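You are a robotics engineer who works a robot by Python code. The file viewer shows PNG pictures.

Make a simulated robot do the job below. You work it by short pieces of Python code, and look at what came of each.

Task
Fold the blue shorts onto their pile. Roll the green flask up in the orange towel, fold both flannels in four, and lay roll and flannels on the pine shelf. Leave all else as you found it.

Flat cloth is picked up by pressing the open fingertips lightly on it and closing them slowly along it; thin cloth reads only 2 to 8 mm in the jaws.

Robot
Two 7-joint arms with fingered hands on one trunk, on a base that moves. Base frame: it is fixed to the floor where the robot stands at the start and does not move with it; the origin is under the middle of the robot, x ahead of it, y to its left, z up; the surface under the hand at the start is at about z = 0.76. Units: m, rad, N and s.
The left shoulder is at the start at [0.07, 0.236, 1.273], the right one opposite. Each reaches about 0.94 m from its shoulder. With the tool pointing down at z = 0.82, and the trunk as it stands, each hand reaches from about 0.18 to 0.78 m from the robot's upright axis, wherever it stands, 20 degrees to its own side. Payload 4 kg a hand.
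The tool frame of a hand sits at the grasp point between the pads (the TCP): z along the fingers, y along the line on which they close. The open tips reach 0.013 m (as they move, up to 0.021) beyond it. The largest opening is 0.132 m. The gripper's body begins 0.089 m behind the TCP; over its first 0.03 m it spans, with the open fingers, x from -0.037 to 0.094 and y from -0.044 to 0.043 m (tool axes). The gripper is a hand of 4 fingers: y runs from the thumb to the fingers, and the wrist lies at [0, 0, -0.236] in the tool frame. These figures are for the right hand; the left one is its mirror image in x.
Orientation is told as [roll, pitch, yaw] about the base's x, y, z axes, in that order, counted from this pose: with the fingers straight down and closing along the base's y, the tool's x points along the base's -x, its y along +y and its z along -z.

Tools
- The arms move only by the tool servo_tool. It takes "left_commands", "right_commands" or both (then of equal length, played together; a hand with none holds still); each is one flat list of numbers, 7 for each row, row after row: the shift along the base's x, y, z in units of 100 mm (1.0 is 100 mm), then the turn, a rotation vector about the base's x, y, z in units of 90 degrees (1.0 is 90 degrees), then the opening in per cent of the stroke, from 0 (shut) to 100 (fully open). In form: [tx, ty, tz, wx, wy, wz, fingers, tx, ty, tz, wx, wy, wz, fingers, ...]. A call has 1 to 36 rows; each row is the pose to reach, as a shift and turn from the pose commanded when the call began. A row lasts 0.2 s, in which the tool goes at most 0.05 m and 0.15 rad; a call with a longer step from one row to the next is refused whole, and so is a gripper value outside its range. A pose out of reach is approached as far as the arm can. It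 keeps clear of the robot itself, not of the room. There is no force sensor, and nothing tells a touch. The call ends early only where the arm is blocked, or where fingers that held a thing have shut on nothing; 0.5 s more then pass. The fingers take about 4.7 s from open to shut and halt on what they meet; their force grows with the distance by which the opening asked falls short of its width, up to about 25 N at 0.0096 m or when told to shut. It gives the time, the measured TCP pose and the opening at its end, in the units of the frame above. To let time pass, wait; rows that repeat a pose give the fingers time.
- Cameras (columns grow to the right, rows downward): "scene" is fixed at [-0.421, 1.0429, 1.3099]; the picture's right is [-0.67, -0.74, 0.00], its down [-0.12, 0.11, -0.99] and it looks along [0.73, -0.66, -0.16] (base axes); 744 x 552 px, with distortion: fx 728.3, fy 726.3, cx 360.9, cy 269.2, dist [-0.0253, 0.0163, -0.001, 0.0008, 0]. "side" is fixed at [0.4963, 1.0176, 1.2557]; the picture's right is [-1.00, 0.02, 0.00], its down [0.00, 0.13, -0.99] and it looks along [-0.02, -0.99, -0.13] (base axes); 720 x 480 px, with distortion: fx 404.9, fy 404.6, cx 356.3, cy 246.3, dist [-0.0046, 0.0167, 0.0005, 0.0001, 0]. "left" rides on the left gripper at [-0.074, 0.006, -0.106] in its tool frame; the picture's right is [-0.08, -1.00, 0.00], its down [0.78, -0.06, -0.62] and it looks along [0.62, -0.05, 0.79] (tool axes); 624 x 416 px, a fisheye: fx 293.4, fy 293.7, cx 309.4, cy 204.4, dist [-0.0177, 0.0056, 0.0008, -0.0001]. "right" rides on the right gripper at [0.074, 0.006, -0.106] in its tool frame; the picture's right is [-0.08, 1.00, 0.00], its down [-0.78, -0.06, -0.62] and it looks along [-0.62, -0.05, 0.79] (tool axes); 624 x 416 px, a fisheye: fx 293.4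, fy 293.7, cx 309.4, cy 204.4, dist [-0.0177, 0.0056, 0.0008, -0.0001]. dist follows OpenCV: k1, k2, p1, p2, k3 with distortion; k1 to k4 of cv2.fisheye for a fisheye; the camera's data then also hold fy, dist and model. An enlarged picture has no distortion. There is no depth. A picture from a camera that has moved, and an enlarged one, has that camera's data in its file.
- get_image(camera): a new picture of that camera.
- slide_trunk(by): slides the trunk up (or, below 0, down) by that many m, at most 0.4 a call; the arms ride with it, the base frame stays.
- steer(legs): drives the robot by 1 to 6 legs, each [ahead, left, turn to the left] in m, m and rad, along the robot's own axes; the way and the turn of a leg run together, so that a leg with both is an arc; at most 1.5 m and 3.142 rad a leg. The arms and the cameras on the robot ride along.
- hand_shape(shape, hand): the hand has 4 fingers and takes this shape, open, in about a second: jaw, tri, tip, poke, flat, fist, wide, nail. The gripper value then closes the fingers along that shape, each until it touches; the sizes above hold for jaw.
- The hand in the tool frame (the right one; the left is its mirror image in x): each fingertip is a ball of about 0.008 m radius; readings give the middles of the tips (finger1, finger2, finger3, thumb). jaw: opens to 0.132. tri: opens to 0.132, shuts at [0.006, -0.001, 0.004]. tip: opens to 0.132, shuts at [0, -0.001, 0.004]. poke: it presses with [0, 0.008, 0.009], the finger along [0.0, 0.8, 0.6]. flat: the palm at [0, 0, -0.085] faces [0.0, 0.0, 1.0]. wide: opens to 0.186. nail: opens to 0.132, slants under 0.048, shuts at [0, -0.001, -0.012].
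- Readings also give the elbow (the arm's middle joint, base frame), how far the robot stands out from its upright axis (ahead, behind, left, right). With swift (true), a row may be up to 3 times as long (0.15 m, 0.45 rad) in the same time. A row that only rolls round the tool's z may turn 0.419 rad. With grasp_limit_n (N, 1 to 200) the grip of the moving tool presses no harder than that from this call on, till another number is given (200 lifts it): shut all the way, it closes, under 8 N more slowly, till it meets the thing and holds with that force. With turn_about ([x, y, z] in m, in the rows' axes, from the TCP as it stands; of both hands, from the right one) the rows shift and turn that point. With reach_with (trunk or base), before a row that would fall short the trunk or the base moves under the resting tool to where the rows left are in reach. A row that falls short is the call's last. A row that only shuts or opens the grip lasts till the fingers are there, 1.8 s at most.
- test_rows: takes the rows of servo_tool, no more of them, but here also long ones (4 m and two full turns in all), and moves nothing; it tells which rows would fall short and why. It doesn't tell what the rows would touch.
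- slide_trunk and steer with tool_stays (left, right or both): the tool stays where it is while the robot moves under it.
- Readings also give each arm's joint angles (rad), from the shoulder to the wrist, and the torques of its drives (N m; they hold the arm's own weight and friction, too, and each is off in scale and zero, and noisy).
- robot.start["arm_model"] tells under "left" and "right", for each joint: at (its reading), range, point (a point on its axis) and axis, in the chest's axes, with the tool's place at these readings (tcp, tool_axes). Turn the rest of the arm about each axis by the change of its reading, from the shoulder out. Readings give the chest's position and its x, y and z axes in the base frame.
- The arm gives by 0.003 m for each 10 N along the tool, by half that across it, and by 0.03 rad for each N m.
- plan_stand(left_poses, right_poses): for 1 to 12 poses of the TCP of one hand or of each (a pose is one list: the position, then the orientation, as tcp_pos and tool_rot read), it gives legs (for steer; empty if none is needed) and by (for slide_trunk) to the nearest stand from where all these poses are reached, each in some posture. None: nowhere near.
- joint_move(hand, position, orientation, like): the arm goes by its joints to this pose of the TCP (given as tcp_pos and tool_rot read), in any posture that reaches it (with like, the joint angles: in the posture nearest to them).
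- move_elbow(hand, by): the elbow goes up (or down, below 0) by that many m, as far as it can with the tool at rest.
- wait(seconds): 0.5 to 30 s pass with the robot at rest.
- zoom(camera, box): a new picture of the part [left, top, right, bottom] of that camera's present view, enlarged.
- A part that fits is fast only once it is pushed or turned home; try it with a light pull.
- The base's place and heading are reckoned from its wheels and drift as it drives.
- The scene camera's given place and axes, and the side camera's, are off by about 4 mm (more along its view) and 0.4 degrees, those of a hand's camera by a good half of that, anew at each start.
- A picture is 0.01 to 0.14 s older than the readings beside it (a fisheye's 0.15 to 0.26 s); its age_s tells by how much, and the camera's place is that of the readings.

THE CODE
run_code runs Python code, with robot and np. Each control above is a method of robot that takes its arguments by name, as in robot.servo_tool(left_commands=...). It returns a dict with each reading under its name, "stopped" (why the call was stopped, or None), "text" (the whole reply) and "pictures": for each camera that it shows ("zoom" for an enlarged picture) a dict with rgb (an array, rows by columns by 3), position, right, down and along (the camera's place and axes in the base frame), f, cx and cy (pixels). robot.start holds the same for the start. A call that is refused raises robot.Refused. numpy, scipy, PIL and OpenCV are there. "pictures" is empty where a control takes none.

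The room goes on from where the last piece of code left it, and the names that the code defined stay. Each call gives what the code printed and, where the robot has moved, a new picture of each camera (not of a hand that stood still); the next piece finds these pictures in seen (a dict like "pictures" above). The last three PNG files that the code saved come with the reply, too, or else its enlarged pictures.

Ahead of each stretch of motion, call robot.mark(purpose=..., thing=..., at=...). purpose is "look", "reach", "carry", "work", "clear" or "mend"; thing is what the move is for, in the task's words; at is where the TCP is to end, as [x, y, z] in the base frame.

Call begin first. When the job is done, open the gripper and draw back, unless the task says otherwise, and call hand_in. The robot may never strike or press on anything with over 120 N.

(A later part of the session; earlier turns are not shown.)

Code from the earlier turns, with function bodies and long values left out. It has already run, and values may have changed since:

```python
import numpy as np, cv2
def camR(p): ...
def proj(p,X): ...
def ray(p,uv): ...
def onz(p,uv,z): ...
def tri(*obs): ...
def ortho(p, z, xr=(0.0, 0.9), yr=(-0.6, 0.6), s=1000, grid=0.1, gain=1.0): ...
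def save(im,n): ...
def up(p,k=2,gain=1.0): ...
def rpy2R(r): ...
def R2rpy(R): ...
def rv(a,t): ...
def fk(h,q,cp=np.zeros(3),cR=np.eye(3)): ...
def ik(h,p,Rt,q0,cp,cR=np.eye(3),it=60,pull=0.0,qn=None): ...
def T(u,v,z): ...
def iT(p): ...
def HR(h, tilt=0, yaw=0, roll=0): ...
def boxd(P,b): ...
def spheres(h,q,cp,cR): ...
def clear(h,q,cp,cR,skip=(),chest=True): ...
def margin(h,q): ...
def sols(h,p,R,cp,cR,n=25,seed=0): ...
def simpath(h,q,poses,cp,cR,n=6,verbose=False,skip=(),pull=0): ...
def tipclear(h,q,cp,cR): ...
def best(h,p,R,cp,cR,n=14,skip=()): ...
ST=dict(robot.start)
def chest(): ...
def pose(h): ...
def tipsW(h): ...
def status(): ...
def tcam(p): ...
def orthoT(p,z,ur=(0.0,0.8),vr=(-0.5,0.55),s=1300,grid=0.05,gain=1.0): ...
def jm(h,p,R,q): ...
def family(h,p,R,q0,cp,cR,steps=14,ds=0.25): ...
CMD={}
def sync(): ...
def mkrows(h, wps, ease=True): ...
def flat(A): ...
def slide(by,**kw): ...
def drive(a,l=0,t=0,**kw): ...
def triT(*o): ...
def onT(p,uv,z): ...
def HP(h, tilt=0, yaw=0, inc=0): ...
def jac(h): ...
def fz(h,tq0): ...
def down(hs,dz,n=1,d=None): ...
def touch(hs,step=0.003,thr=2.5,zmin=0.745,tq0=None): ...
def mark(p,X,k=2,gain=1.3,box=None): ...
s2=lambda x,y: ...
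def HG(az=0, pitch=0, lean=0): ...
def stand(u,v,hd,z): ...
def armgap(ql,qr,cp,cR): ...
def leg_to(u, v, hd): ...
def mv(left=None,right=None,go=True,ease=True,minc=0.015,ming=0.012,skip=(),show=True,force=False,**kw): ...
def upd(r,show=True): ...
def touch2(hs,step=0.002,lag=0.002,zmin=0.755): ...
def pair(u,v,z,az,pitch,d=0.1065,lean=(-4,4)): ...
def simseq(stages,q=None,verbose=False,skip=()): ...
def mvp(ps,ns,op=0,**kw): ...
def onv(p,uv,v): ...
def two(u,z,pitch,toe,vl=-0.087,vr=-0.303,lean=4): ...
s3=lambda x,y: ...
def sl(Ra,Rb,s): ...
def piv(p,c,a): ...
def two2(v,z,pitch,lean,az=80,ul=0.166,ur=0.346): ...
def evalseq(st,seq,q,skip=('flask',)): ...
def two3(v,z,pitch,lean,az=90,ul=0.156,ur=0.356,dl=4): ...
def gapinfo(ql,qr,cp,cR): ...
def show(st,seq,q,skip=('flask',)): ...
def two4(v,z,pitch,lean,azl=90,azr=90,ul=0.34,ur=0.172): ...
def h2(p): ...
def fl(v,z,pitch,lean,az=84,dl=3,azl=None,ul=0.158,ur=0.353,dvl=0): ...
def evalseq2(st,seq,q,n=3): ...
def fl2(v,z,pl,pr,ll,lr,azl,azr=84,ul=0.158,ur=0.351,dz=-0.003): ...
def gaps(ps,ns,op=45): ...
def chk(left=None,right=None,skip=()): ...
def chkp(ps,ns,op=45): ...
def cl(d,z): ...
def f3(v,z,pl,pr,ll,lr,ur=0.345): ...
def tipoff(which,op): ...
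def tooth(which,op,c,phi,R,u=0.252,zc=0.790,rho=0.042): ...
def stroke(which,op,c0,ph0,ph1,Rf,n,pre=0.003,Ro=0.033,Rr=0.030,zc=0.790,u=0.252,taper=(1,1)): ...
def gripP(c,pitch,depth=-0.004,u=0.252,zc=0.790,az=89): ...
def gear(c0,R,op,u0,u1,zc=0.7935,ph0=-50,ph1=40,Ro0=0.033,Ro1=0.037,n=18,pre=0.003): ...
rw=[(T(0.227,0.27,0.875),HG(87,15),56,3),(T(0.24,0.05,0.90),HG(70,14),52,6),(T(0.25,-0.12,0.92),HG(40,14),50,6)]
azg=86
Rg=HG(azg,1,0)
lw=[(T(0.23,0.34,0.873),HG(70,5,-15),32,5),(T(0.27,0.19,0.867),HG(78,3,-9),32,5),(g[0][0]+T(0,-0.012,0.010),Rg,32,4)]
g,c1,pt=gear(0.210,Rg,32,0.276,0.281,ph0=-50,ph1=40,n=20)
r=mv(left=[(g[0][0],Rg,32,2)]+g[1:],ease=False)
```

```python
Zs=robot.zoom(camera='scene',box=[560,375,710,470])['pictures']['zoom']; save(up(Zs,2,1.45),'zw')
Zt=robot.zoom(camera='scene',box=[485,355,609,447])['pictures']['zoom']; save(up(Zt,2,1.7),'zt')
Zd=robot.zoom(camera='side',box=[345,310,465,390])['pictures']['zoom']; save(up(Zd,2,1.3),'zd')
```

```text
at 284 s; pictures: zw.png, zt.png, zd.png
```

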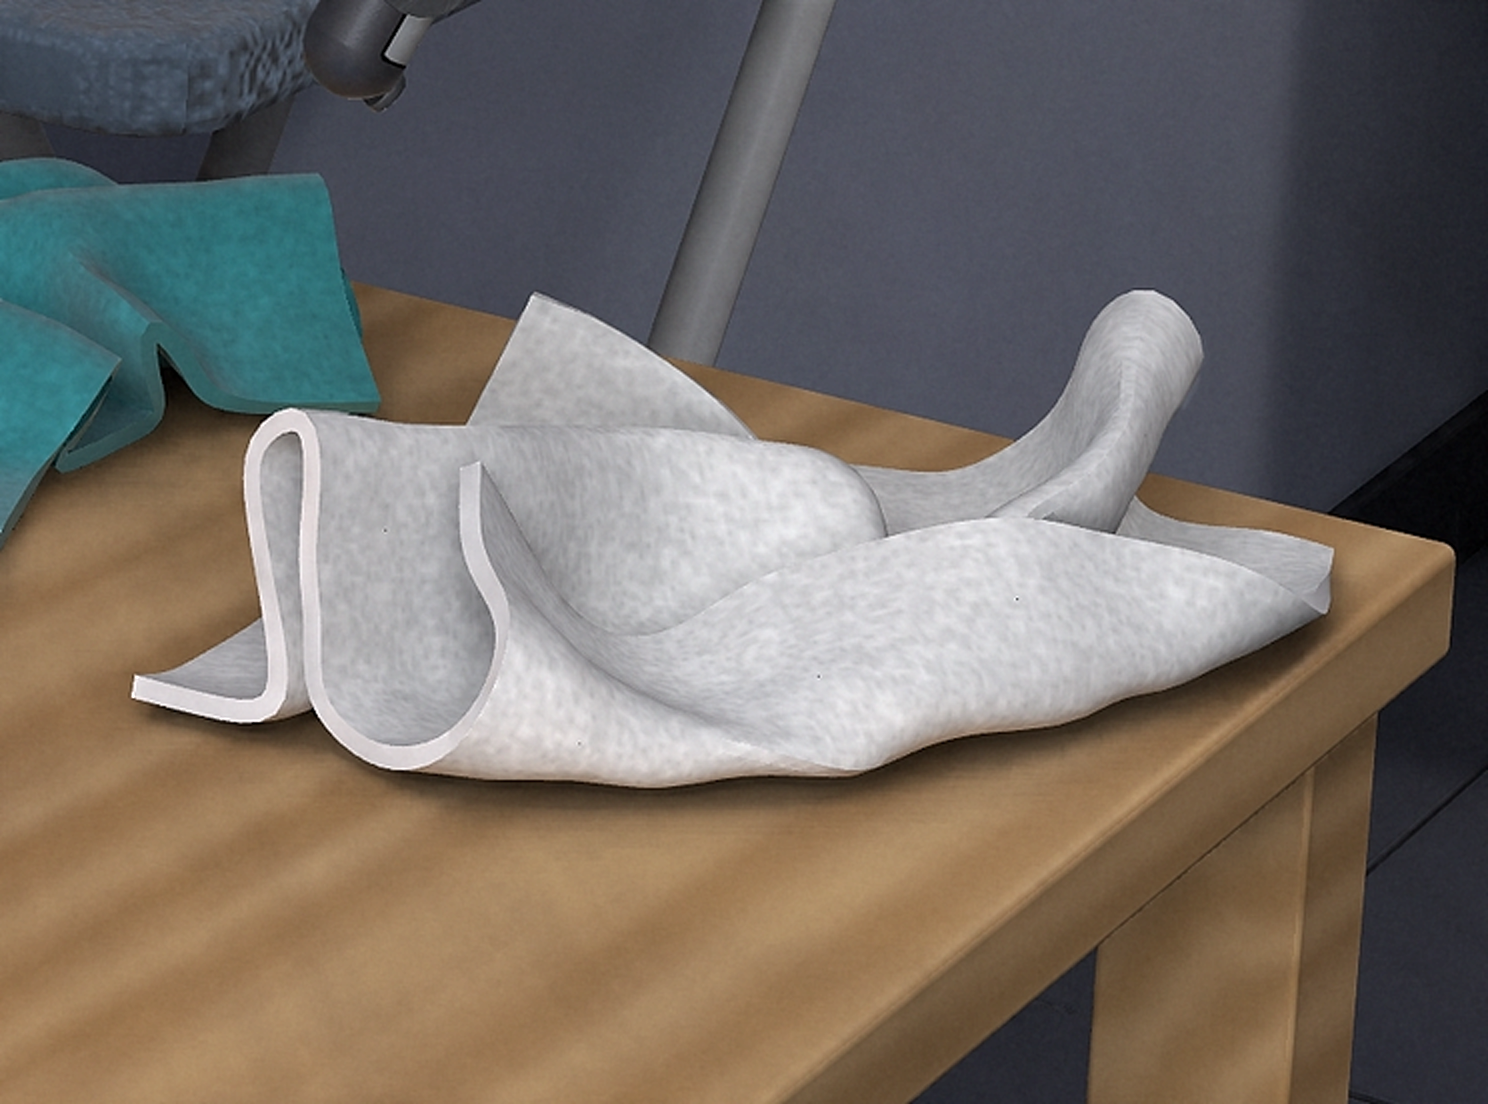

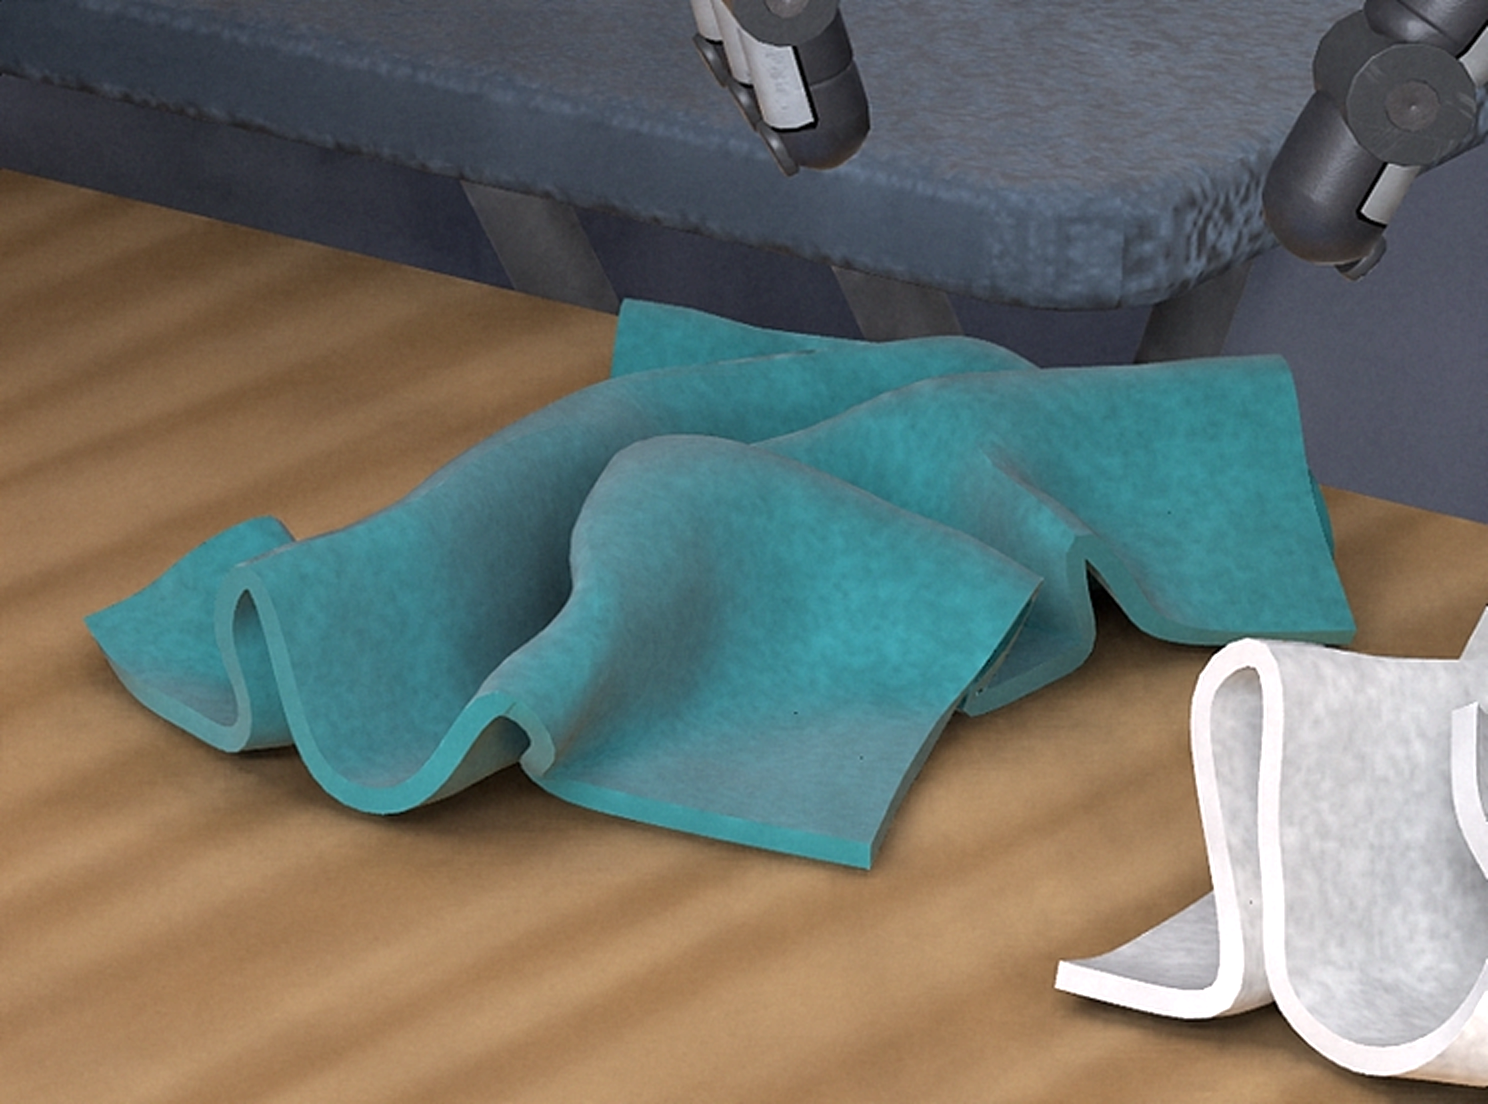

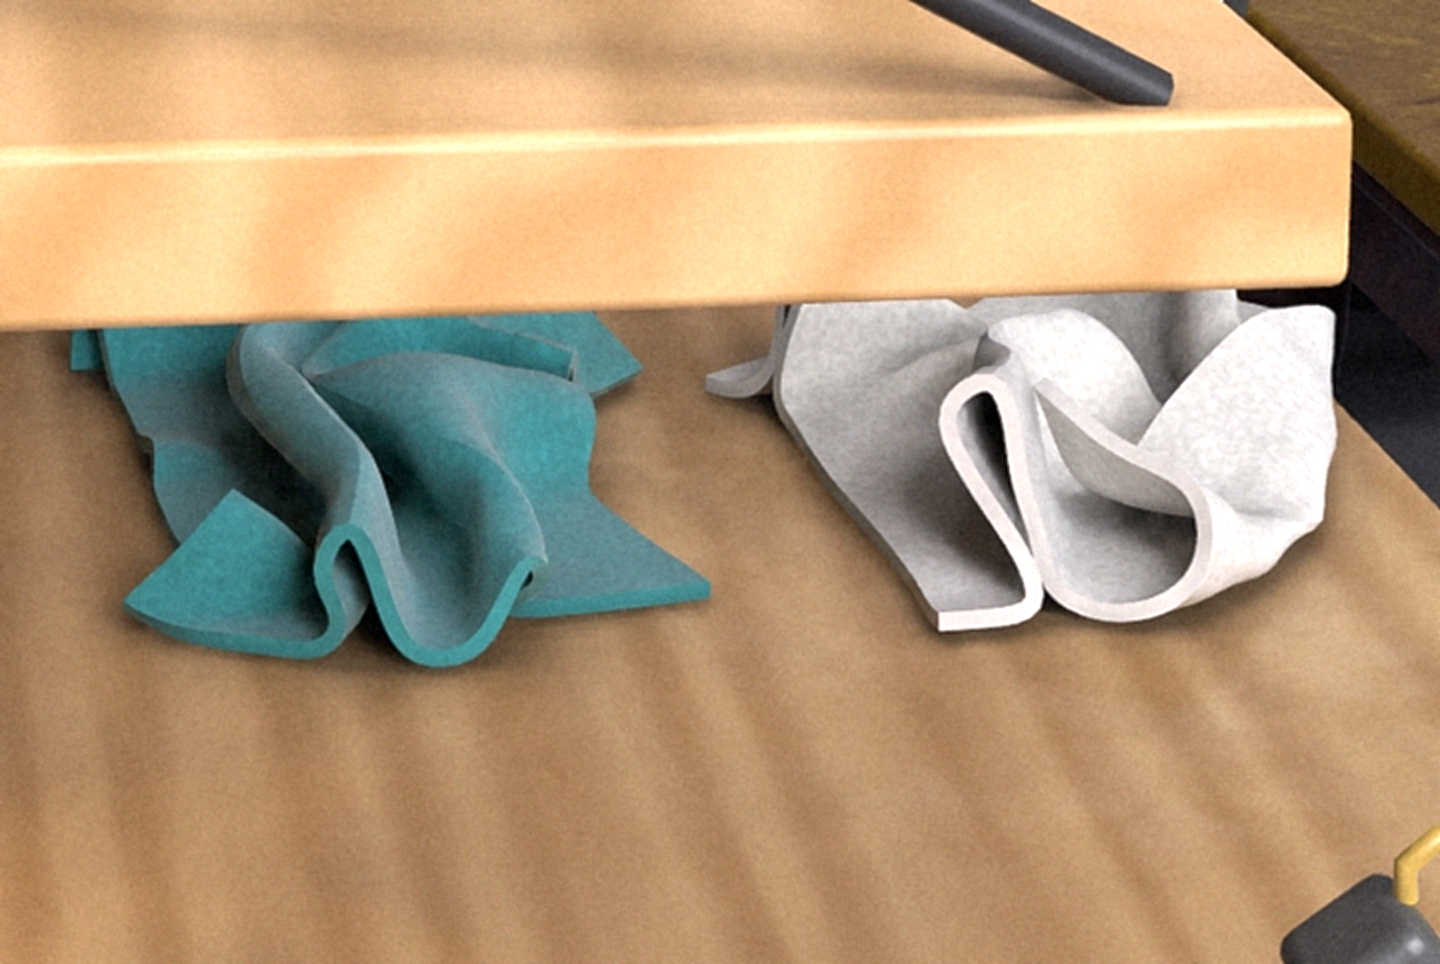

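```python
Zr=robot.zoom(camera='right',box=[60,90,280,310])['pictures']['zoom']; save(up(Zr,2,1.3),'zr')
Zr2=robot.zoom(camera='right',box=[200,150,400,330])['pictures']['zoom']; save(up(Zr2,2,1.9),'zr2')
Rr=robot.get_image(camera='right')['pictures']['right']; save(orthoT(Rr,0.77,(0.05,0.55),(-0.48,-0.08),2200,0.05,1.4),'o1')
```

```text
at 284 s; pictures: zr.png, zr2.png, o1.png
```

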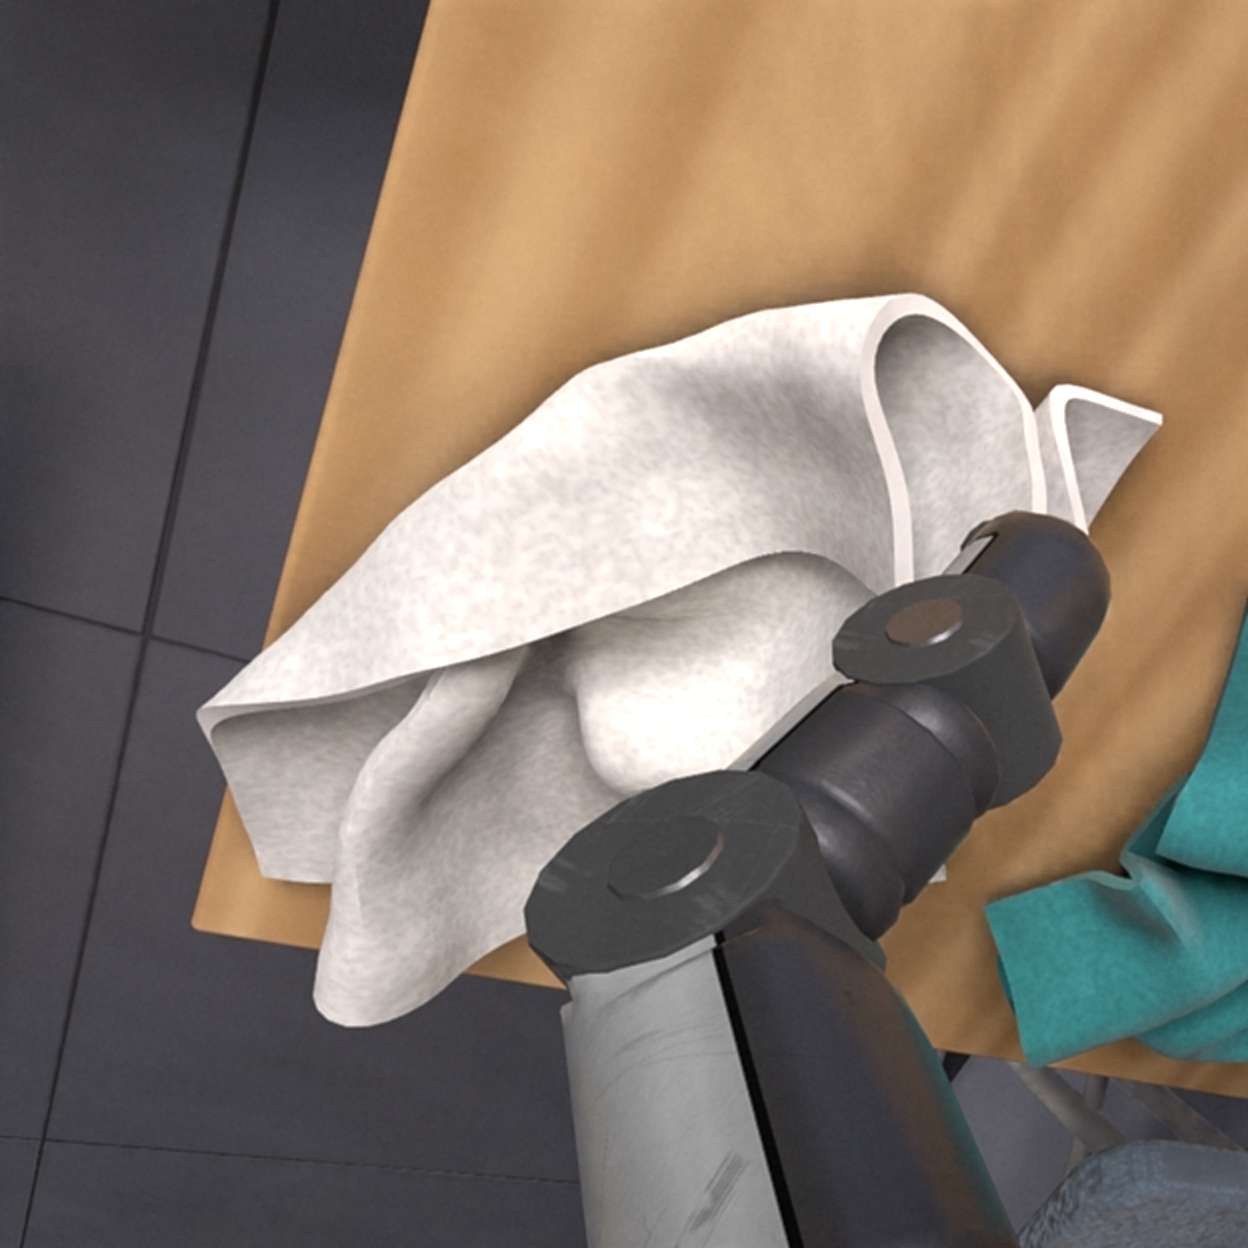

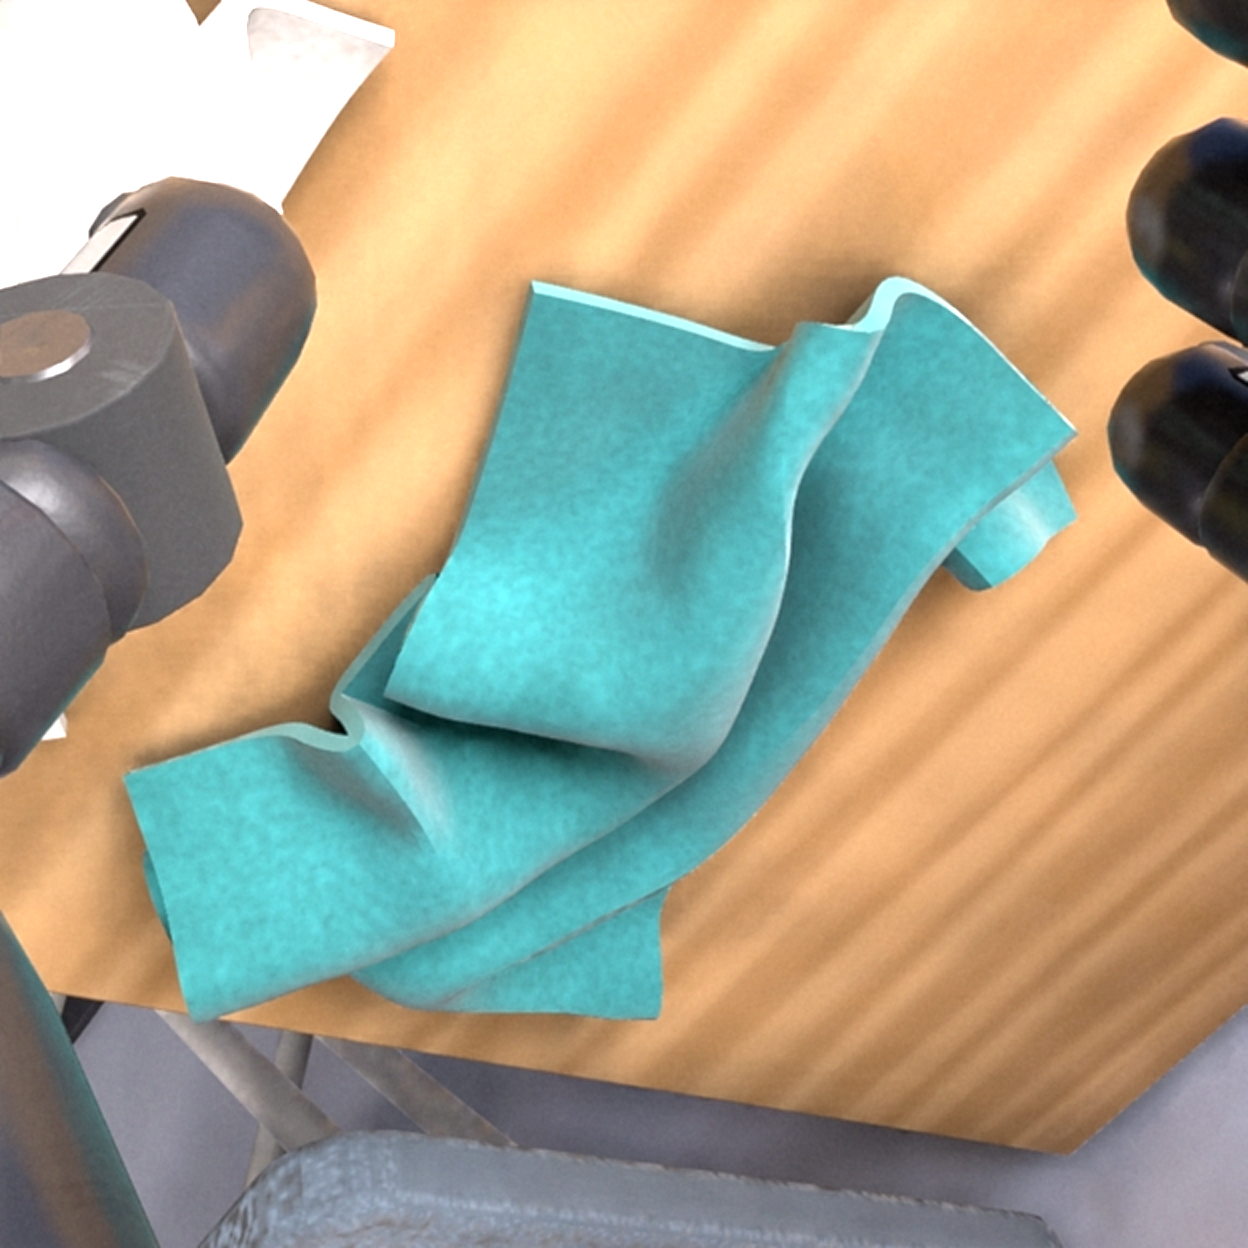

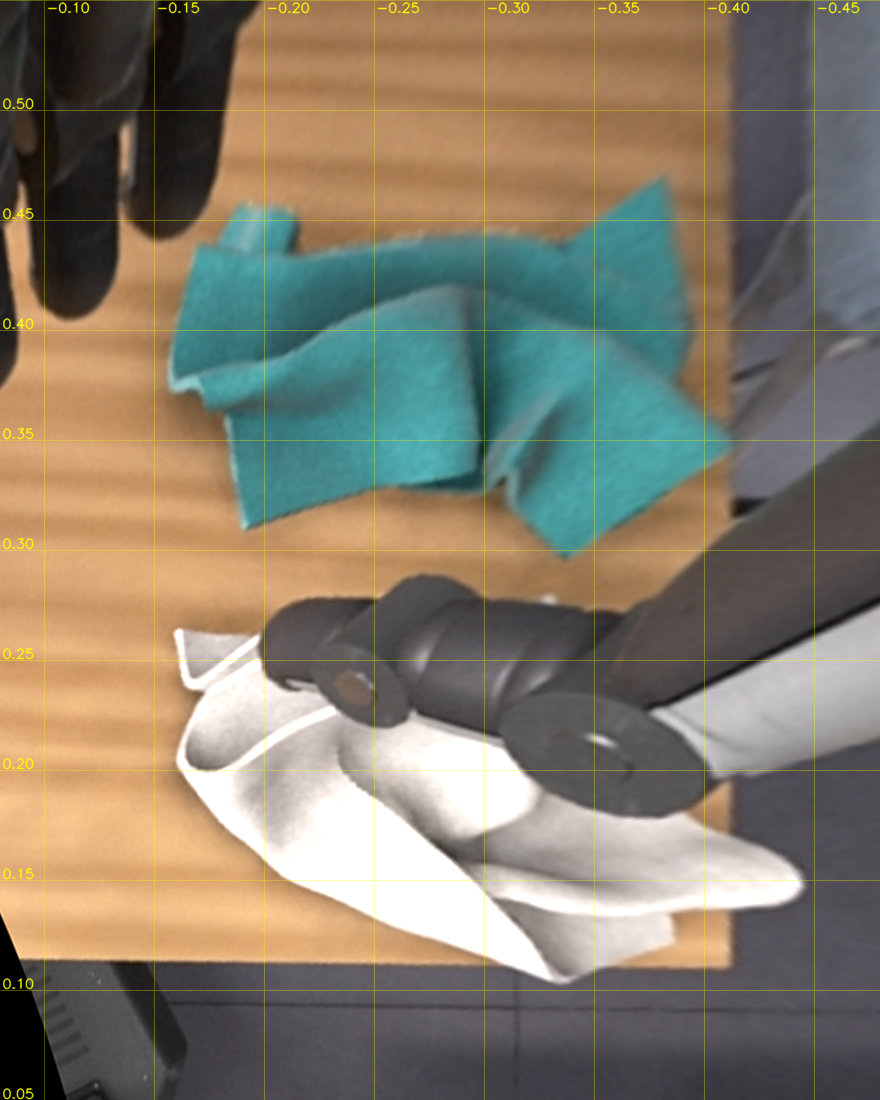

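```python
def t2(*o): return triT(*[(p,h2(uv)) for p,uv in o])
print('W1',t2((Zs,(135,688)),(Zd,(940,620)),(Zr,(1160,417))))
print('W1 fold',t2((Zs,(272,708)),(Zd,(1028,612)),(Zr,(1060,392))))
print('loop top',t2((Zs,(290,415)),(Zd,(985,378))))
print('U bottom',t2((Zs,(400,760)),(Zd,(1130,610))))
print('U side',t2((Zs,(502,620)),(Zd,(1205,520)),(Zr,(870,380))))
print('W2',t2((Zs,(472,463)),(Zd,(1043,385))))
print('saddle',t2((Zs,(630,635)),(Zr,(790,552))))
print('crease',t2((Zs,(1328,610)),(Zr,(200,714))))
print('W3',t2((Zs,(1333,548)),(Zr,(264,876))))
print('T1',t2((Zt,(869,858)),(Zd,(708,588)),(Zr2,(533,285))))
print('T2',t2((Zt,(1353,636)),(Zd,(641,372)),(Zr2,(127,772))))
print('T4',t2((Zt,(87,620)),(Zd,(126,605)),(Zr2,(1075,517))))
print('T3',t2((Zt,(622,300)),(Zr2,(659,1018))))
L=robot.get_image(camera='left')['pictures']['left']
save(np.hstack([orthoT(L,0.0,(-1.0,0.3),(-0.7,0.5),600,0.1,3.0),orthoT(Rr,0.0,(-1.0,0.3),(-0.9,0.3),600,0.1,3.0)]),'o1')
S=robot.get_image(camera='side')['pictures']['side']; save(up(S,2,1.8),'s')
```

```text
W1 (array([ 0.2647, -0.16  ,  0.7669]), [0.0047, 0.0053, 0.0018])
W1 fold (array([ 0.2404, -0.1663,  0.7667]), [0.0057, 0.0065, 0.0015])
loop top (array([ 0.2475, -0.179 ,  0.8215]), [0.0046, 0.0046])
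U bottom (array([ 0.2141, -0.1613,  0.7665]), [0.0047, 0.0047])
U side (array([ 0.1979, -0.1712,  0.7917]), [0.0084, 0.0117, 0.0043])
W2 (array([ 0.2238, -0.208 ,  0.809 ]), [0.0056, 0.0056])
saddle (array([ 0.2002, -0.2301,  0.7797]), [0.001, 0.001])
crease (array([ 0.1046, -0.3274,  0.7807]), [0.0031, 0.0031])
W3 (array([ 0.1215, -0.3852,  0.7731]), [0.0019, 0.0019])
T1 (array([ 0.3153, -0.1934,  0.7632]), [0.0051, 0.0049, 0.0021])
T2 (array([ 0.3011, -0.3412,  0.7655]), [0.0053, 0.0049, 0.0022])
T4 (array([ 0.4652, -0.1897,  0.7667]), [0.0068, 0.0051, 0.003])
T3 (array([ 0.4551, -0.3595,  0.7912]), [0.0047, 0.0047])
at 284 s; pictures: o1.png, s.png
```

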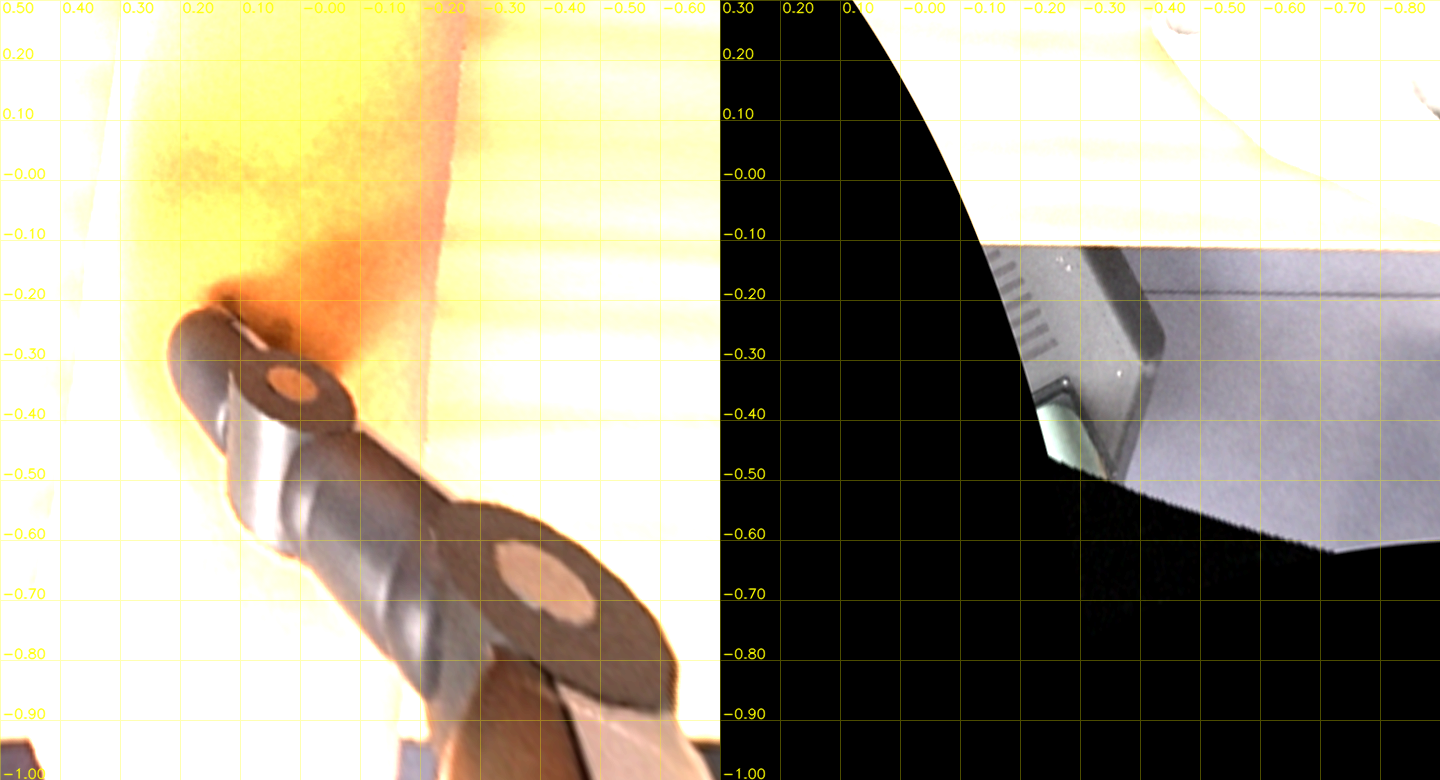

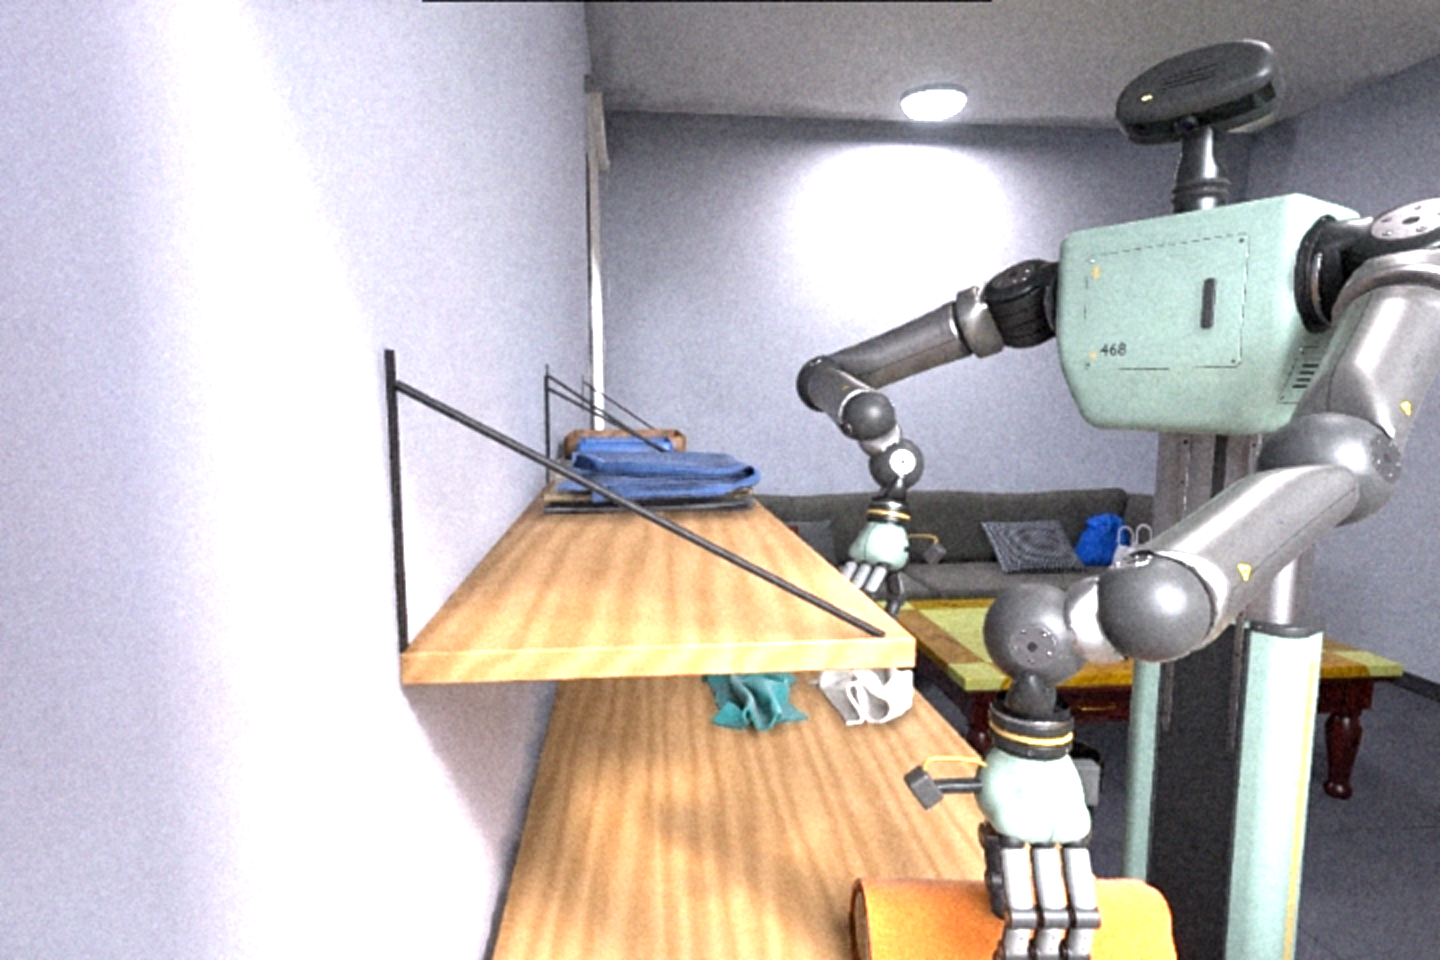

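```python
qn={'left':np.array([-0.2,0.1,-0.3,1.9,0.5,-1.0,0.2]),'right':np.array([-0.2,0.1,-0.3,1.9,0.5,-1.0,0.2])}
def tw(u,vc,z,pitch,d=0.103,toe=0,lean=8): return {'left':(T(u,vc+d,z),HG(-toe,pitch,-lean)),'right':(T(u,vc-d,z),HG(toe,pitch,lean))}
for st in [(-0.3,-0.12,0,1.39),(-0.3,-0.12,0,1.30),(-0.25,-0.12,0,1.39)]:
    print('=====',st)
    seq=[{'left':(T(0.15,0.1,0.92),HG(0,35)),'right':(T(0.09,-0.36,0.85),HG(0,60))},{'right':(T(0.10,-0.365,0.755),HG(0,68))},{'right':(T(0.2,-0.18,1.1),HG(0,30))},tw(0.07,-0.03,0.92,35),tw(0.33,-0.03,0.81,15),tw(0.24,-0.03,0.88,35),tw(0.125,-0.03,0.785,60),tw(0.3,-0.26,0.78,35,d=0.08),tw(0.10,-0.2,0.755,68)]
    show(st,seq,qn)
```

```text
===== (-0.3, -0.12, 0, 1.39)
 l [-0.4   0.13 -0.13  2.22  0.12 -1.2   0.07] (0.106, 'chest', 'fore') e0.000 elb[-0.34  0.15  1.06] r [-0.71  0.31 -0.26  1.98  0.32 -0.22  0.18] (0.145, 'chest', 'upper') e0.000 elb[-0.43 -0.45  1.12] 
       (0.291, 'cam', 'cam', array([0.09, 0.02, 1.01]), array([-0.  , -0.28,  0.91]))
 r [-0.53  0.22 -0.29  1.49  0.32  0.22  0.25] (0.076, 'table', 'palm') e0.000 elb[-0.38 -0.43  1.08] 
       (0.342, 'cam', 'cam', array([0.09, 0.02, 1.01]), array([ 0.  , -0.29,  0.8 ]))
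 r [-0.07 -0.4  -0.56  2.18  1.47 -0.96 -1.3 ] (0.013, 'chest', 'fore') e0.094 elb[-0.23 -0.21  1.08] 
       (0.138, 'cam', 'cam', array([0.09, 0.02, 1.01]), array([ 0.13, -0.11,  1.13]))
 l [-0.64 -0.17  0.18  2.36 -0.55 -1.07  0.27] (0.065, 'chest', 'upper') e0.000 elb[-0.41  0.06  1.1 ] r [-0.46 -0.13 -0.76  2.16  1.07 -0.9  -0.66] (0.012, 'chest', 'fore') e0.000 elb[-0.36 -0.29  1.07] 
       (0.038, 'cam', 'cam', array([0.01, 0.01, 1.02]), array([ 0.01, -0.07,  1.02]))
 l [ 0.35 -0.    0.08  1.19 -0.45 -1.27  0.36] (0.091, 'shelf', 'wrist') e0.000 elb[-0.08  0.12  1.08] r [ 0.44 -0.4  -0.03  0.98  0.58 -1.1  -0.42] (0.066, 'chest', 'upper') e0.000 elb[-0.07 -0.22  1.11] 
       (0.038, 'cam', 'cam', array([0.3 , 0.01, 0.93]), array([ 0.3 , -0.07,  0.93]))
 l [-0.13  0.04  0.04  1.88 -0.44 -1.1   0.39] (0.122, 'chest', 'upper') e0.000 elb[-0.25  0.13  1.04] r [-0.12 -0.39 -0.31  1.71  0.64 -0.95 -0.56] (0.072, 'chest', 'upper') e0.000 elb[-0.24 -0.21  1.07] 
       (0.038, 'cam', 'cam', array([0.18, 0.01, 0.98]), array([ 0.18, -0.07,  0.98]))
 l [-0.55  0.17 -0.18  1.7   0.04 -0.09  0.16] (0.073, 'table', 'palm') e0.000 elb[-0.38  0.17  1.08] r [-0.53 -0.28 -0.25  1.56  0.12 -0.02 -0.28] (0.072, 'chest', 'upper') e0.000 elb[-0.37 -0.25  1.09] 
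       (0.038, 'cam', 'cam', array([0.02, 0.01, 0.85]), array([ 0.02, -0.07,  0.85]))
 l [ 0.18 -0.34 -0.36  1.08  0.4  -0.68 -0.06] (0.054, 'table', 'palm') e0.000 elb[-0.14 -0.01  1.08] r [ 0.05 -0.06  0.16  1.41 -0.27 -0.85  0.03] (0.054, 'table', 'palm') e0.000 elb[-0.18 -0.34  1.05] 
       (-0.008, 'cam', 'cam', array([ 0.24, -0.24,  0.88]), array([ 0.24, -0.28,  0.88]))
 l [-0.44 -0.05 -0.51  1.35  0.38  0.25  0.03] (0.033, 'table', 'palm') e0.000 elb[-0.35  0.08  1.07] r [-0.55 -0.11  0.12  1.49 -0.28  0.22 -0.16] (0.033, 'table', 'palm') e0.000 elb[-0.39 -0.32  1.08] 
       (0.038, 'cam', 'cam', array([-0.01, -0.16,  0.81]), array([-0.01, -0.24,  0.81]))
===== (-0.3, -0.12, 0, 1.3)
 l [-0.25  0.32 -0.32  2.41  0.52 -1.5  -0.07] (0.066, 'chest', 'wrist') e0.000 elb[-0.29  0.22  0.97] r [-0.78  0.41 -0.28  2.28  0.41 -0.42  0.15] (0.126, 'chest', 'wrist') e0.000 elb[-0.44 -0.49  1.05] 
       (0.291, 'cam', 'cam', array([0.09, 0.02, 1.01]), array([-0.  , -0.28,  0.91]))
 r [-0.66  0.35 -0.33  1.86  0.41 -0.01  0.24] (0.076, 'table', 'palm') e0.000 elb[-0.41 -0.47  1.02] 
       (0.342, 'cam', 'cam', array([0.09, 0.02, 1.01]), array([ 0.  , -0.29,  0.8 ]))
 r [-0.06 -0.4  -0.63  2.3   1.47 -0.91 -1.33] (-0.014, 'chest', 'fore') e0.147 elb[-0.22 -0.2   0.99] 
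       (0.115, 'cam', 'cam', array([0.09, 0.02, 1.01]), array([ 0.12, -0.11,  1.09]))
 l [-0.33  0.12 -0.43  2.51  1.47 -1.44 -1.12] (0.01, 'chest', 'wrist') e0.021 elb[-0.32  0.14  0.96] r [-0.47 -0.4  -0.82  2.35  1.47 -0.83 -1.3 ] (-0.044, 'chest', 'fore') e0.008 elb[-0.35 -0.2   1.01] 
       (0.041, 'cam', 'cam', array([0.02, 0.01, 1.01]), array([ 0.  , -0.07,  1.02]))
 l [ 0.48 -0.22  0.08  1.31  1.14 -1.47 -1.16] (0.08, 'chest', 'fore') e0.000 elb[-0.05  0.04  1.02] r [ 0.47 -0.39 -0.2   1.17  0.98 -1.33 -0.68] (0.031, 'chest', 'fore') e0.014 elb[-0.06 -0.22  1.03] 
       (0.038, 'cam', 'cam', array([0.3 , 0.01, 0.93]), array([ 0.3 , -0.07,  0.93]))
 l [ 0.04 -0.4   0.06  2.05  1.   -1.38 -1.26] (0.067, 'chest', 'fore') e0.000 elb[-0.19 -0.02  0.98] r [ 0.06 -0.27 -0.57  1.86  1.21 -1.18 -0.82] (0.071, 'chest', 'fore') e0.000 elb[-0.18 -0.25  0.97] 
       (0.038, 'cam', 'cam', array([0.18, 0.01, 0.98]), array([ 0.18, -0.07,  0.98]))
 l [-0.6  -0.39  0.35  2.01 -0.55 -0.37 -0.18] (0.055, 'chest', 'upper') e0.000 elb[-0.39 -0.01  1.01] r [-0.56 -0.11 -0.52  1.87  0.39 -0.25 -0.22] (0.073, 'table', 'palm') e0.000 elb[-0.39 -0.3   0.99] 
       (0.038, 'cam', 'cam', array([0.02, 0.01, 0.85]), array([ 0.02, -0.07,  0.85]))
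 l [ 0.13 -0.4  -0.39  1.36  0.62 -0.88 -0.33] (0.054, 'table', 'palm') e0.000 elb[-0.16 -0.03  0.99] r [ 0.04 -0.01  0.14  1.67 -0.44 -1.08  0.27] (0.054, 'table', 'palm') e0.000 elb[-0.19 -0.36  0.95] 
       (-0.008, 'cam', 'cam', array([ 0.24, -0.24,  0.88]), array([ 0.24, -0.28,  0.88]))
 l [-0.59 -0.05 -0.5   1.73  0.34  0.05 -0.13] (0.033, 'table', 'palm') e0.000 elb[-0.4   0.08  1.  ] r [-0.7   0.01 -0.04  1.86 -0.1   0.03 -0.01] (0.033, 'table', 'palm') e0.000 elb[-0.43 -0.36  1.01] 
       (0.038, 'cam', 'cam', array([-0.01, -0.16,  0.81]), array([-0.01, -0.24,  0.81]))
===== (-0.25, -0.12, 0, 1.39)
 l [-0.55  0.24 -0.2   2.32  0.21 -1.14  0.11] (0.091, 'chest', 'wrist') e0.000 elb[-0.33  0.19  1.08] r [-0.83  0.34 -0.29  2.02  0.38 -0.13  0.19] (0.14, 'chest', 'fore') e0.000 elb[-0.41 -0.46  1.14] 
       (0.29, 'cam', 'cam', array([0.09, 0.02, 1.01]), array([-0.  , -0.28,  0.91]))
 r [-0.63  0.25 -0.31  1.53  0.38  0.28  0.27] (0.076, 'table', 'palm') e0.000 elb[-0.36 -0.43  1.1 ] 
       (0.342, 'cam', 'cam', array([0.09, 0.02, 1.01]), array([ 0.  , -0.29,  0.8 ]))
 r [-0.27 -0.4  -0.69  2.34  1.47 -0.83 -1.34] (-0.028, 'chest', 'fore') e0.094 elb[-0.24 -0.2   1.08] 
       (0.135, 'cam', 'cam', array([0.09, 0.02, 1.01]), array([ 0.12, -0.11,  1.13]))
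 l [-0.84  0.21 -0.05  2.44 -0.2  -0.95  0.38] (0.081, 'chest', 'wrist') e0.000 elb[-0.41  0.18  1.14] r [-0.55 -0.03 -0.88  2.22  1.13 -0.82 -0.61] (-0.018, 'chest', 'wrist') e0.000 elb[-0.35 -0.32  1.08] 
       (0.038, 'cam', 'cam', array([0.01, 0.01, 1.02]), array([ 0.01, -0.07,  1.02]))
 l [ 0.25  0.11 -0.    1.35 -0.83 -1.23  0.81] (0.091, 'shelf', 'wrist') e0.000 elb[-0.07  0.15  1.06] r [ 0.26 -0.38 -0.16  1.21  0.65 -1.18 -0.45] (0.073, 'chest', 'upper') e0.000 elb[-0.07 -0.22  1.09] 
       (0.038, 'cam', 'cam', array([0.3 , 0.01, 0.93]), array([ 0.3 , -0.07,  0.93]))
 l [-0.23  0.34 -0.15  2.01 -0.47 -1.02  0.78] (0.137, 'table', 'palm') e0.000 elb[-0.23  0.23  1.06] r [-0.25 -0.32 -0.42  1.84  0.69 -0.94 -0.54] (0.088, 'chest', 'upper') e0.000 elb[-0.23 -0.23  1.07] 
       (0.038, 'cam', 'cam', array([0.18, 0.01, 0.98]), array([ 0.18, -0.07,  0.98]))
 l [-0.58  0.42 -0.47  1.74  0.37 -0.05  0.35] (0.073, 'table', 'palm') e0.000 elb[-0.34  0.24  1.11] r [-0.62 -0.18 -0.38  1.61  0.22  0.03 -0.2 ] (0.064, 'chest', 'upper') e0.000 elb[-0.35 -0.28  1.1 ] 
       (0.038, 'cam', 'cam', array([0.02, 0.01, 0.85]), array([ 0.02, -0.07,  0.85]))
 l [ 0.08 -0.19 -0.6   1.25  0.43 -0.77  0.13] (0.054, 'table', 'palm') e0.000 elb[-0.13  0.03  1.06] r [-0.1   0.04  0.07  1.56 -0.32 -0.83  0.21] (0.054, 'table', 'palm') e0.000 elb[-0.18 -0.37  1.04] 
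       (-0.008, 'cam', 'cam', array([ 0.24, -0.24,  0.88]), array([ 0.24, -0.28,  0.88]))
 l [-0.41  0.1  -0.82  1.34  0.7   0.22  0.24] (0.033, 'table', 'palm') e0.000 elb[-0.3   0.13  1.06] r [-0.66  0.01 -0.04  1.53 -0.1   0.31 -0.04] (0.033, 'table', 'palm') e0.000 elb[-0.37 -0.36  1.1 ] 
       (0.038, 'cam', 'cam', array([-0.01, -0.16,  0.81]), array([-0.01, -0.24,  0.81]))
at 284 s; pictures: none, as the robot has not moved
```

```python
robot.mark(purpose='clear',thing='green flask in the orange towel',at=[float(x) for x in T(0.14,0.34,0.95)])
r=mv(left=[(T(0.28,0.398,0.86),HG(84,3,-3),34,2),(T(0.22,0.38,0.92),HG(58,16,-6),38,5),(T(0.14,0.34,0.95),HG(28,32,0),40,6)])
if r:
    Z=robot.zoom(camera='scene',box=[300,420,560,552])['pictures']['zoom']; save(up(Z,2,1.5),'z1')
    S2=(-0.37,-0.04,0,1.39); lg=leg_to(*S2[:3]); print(lg)
    cp0,cR0=chest()
    for s in np.linspace(0.2,1,5):
        a=np.array([-0.205,-0.087,28])*(1-s)+s*np.array(S2[:3]); cp,cR=stand(*a,1.39)
        print([(iT(fk(h,np.array(ST[h+'_joint angles']),cp,cR)[0]).round(2).tolist(),clear(h,np.array(ST[h+'_joint angles']),cp,cR,chest=False)) for h in ['left','right']])
```

```text
left rows 13 maxstep 0.021 0.124 sim [ 0.03  0.32 -0.06  2.07 -1.3  -1.32  1.52] (0.075, 'shelf', 'cam') 0.0 0.0
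t 287.2 base [-0.1996, -0.1091, 0.571] chest(T) [-0.206 -0.087  1.39 ]
left T [0.1392 0.3395 0.9499] open 0.0521 q [-0.01  0.23  0.01  2.08 -1.24 -1.37  1.35] (0.142, 'chest', 'fore') tq [13.82, 2.58, 1.17, 5.03, 0.54, 0.09, -0.02]
right T [ 0.2493 -0.1187  0.9204] open 0.0672 q [ 0.86  1.06 -1.36  2.22 -1.23 -0.7   2.33] (0.132, 'rodR', 'fore') tq [10.04, 6.69, 6.08, 2.57, 0.37, -0.29, -0.01]
(-0.1488764393216904, 0.08628705554710059, -0.48569582779189835)
[([0.15, 0.31, 0.95], (0.248, 'table', 'palm')), ([0.21, -0.15, 0.92], (0.17, 'shelf', 'palm'))]
[([0.15, 0.28, 0.95], (0.248, 'table', 'palm')), ([0.17, -0.19, 0.92], (0.213, 'shelf', 'palm'))]
[([0.15, 0.25, 0.95], (0.248, 'table', 'palm')), ([0.12, -0.22, 0.92], (0.231, 'table', 'palm'))]
[([0.14, 0.22, 0.95], (0.248, 'table', 'palm')), ([0.07, -0.25, 0.92], (0.238, 'table', 'palm'))]
[([0.13, 0.18, 0.95], (0.249, 'table', 'palm')), ([0.02, -0.28, 0.92], (0.255, 'table', 'palm'))]
at 287 s; pictures: scene, left, side, z1.png
```

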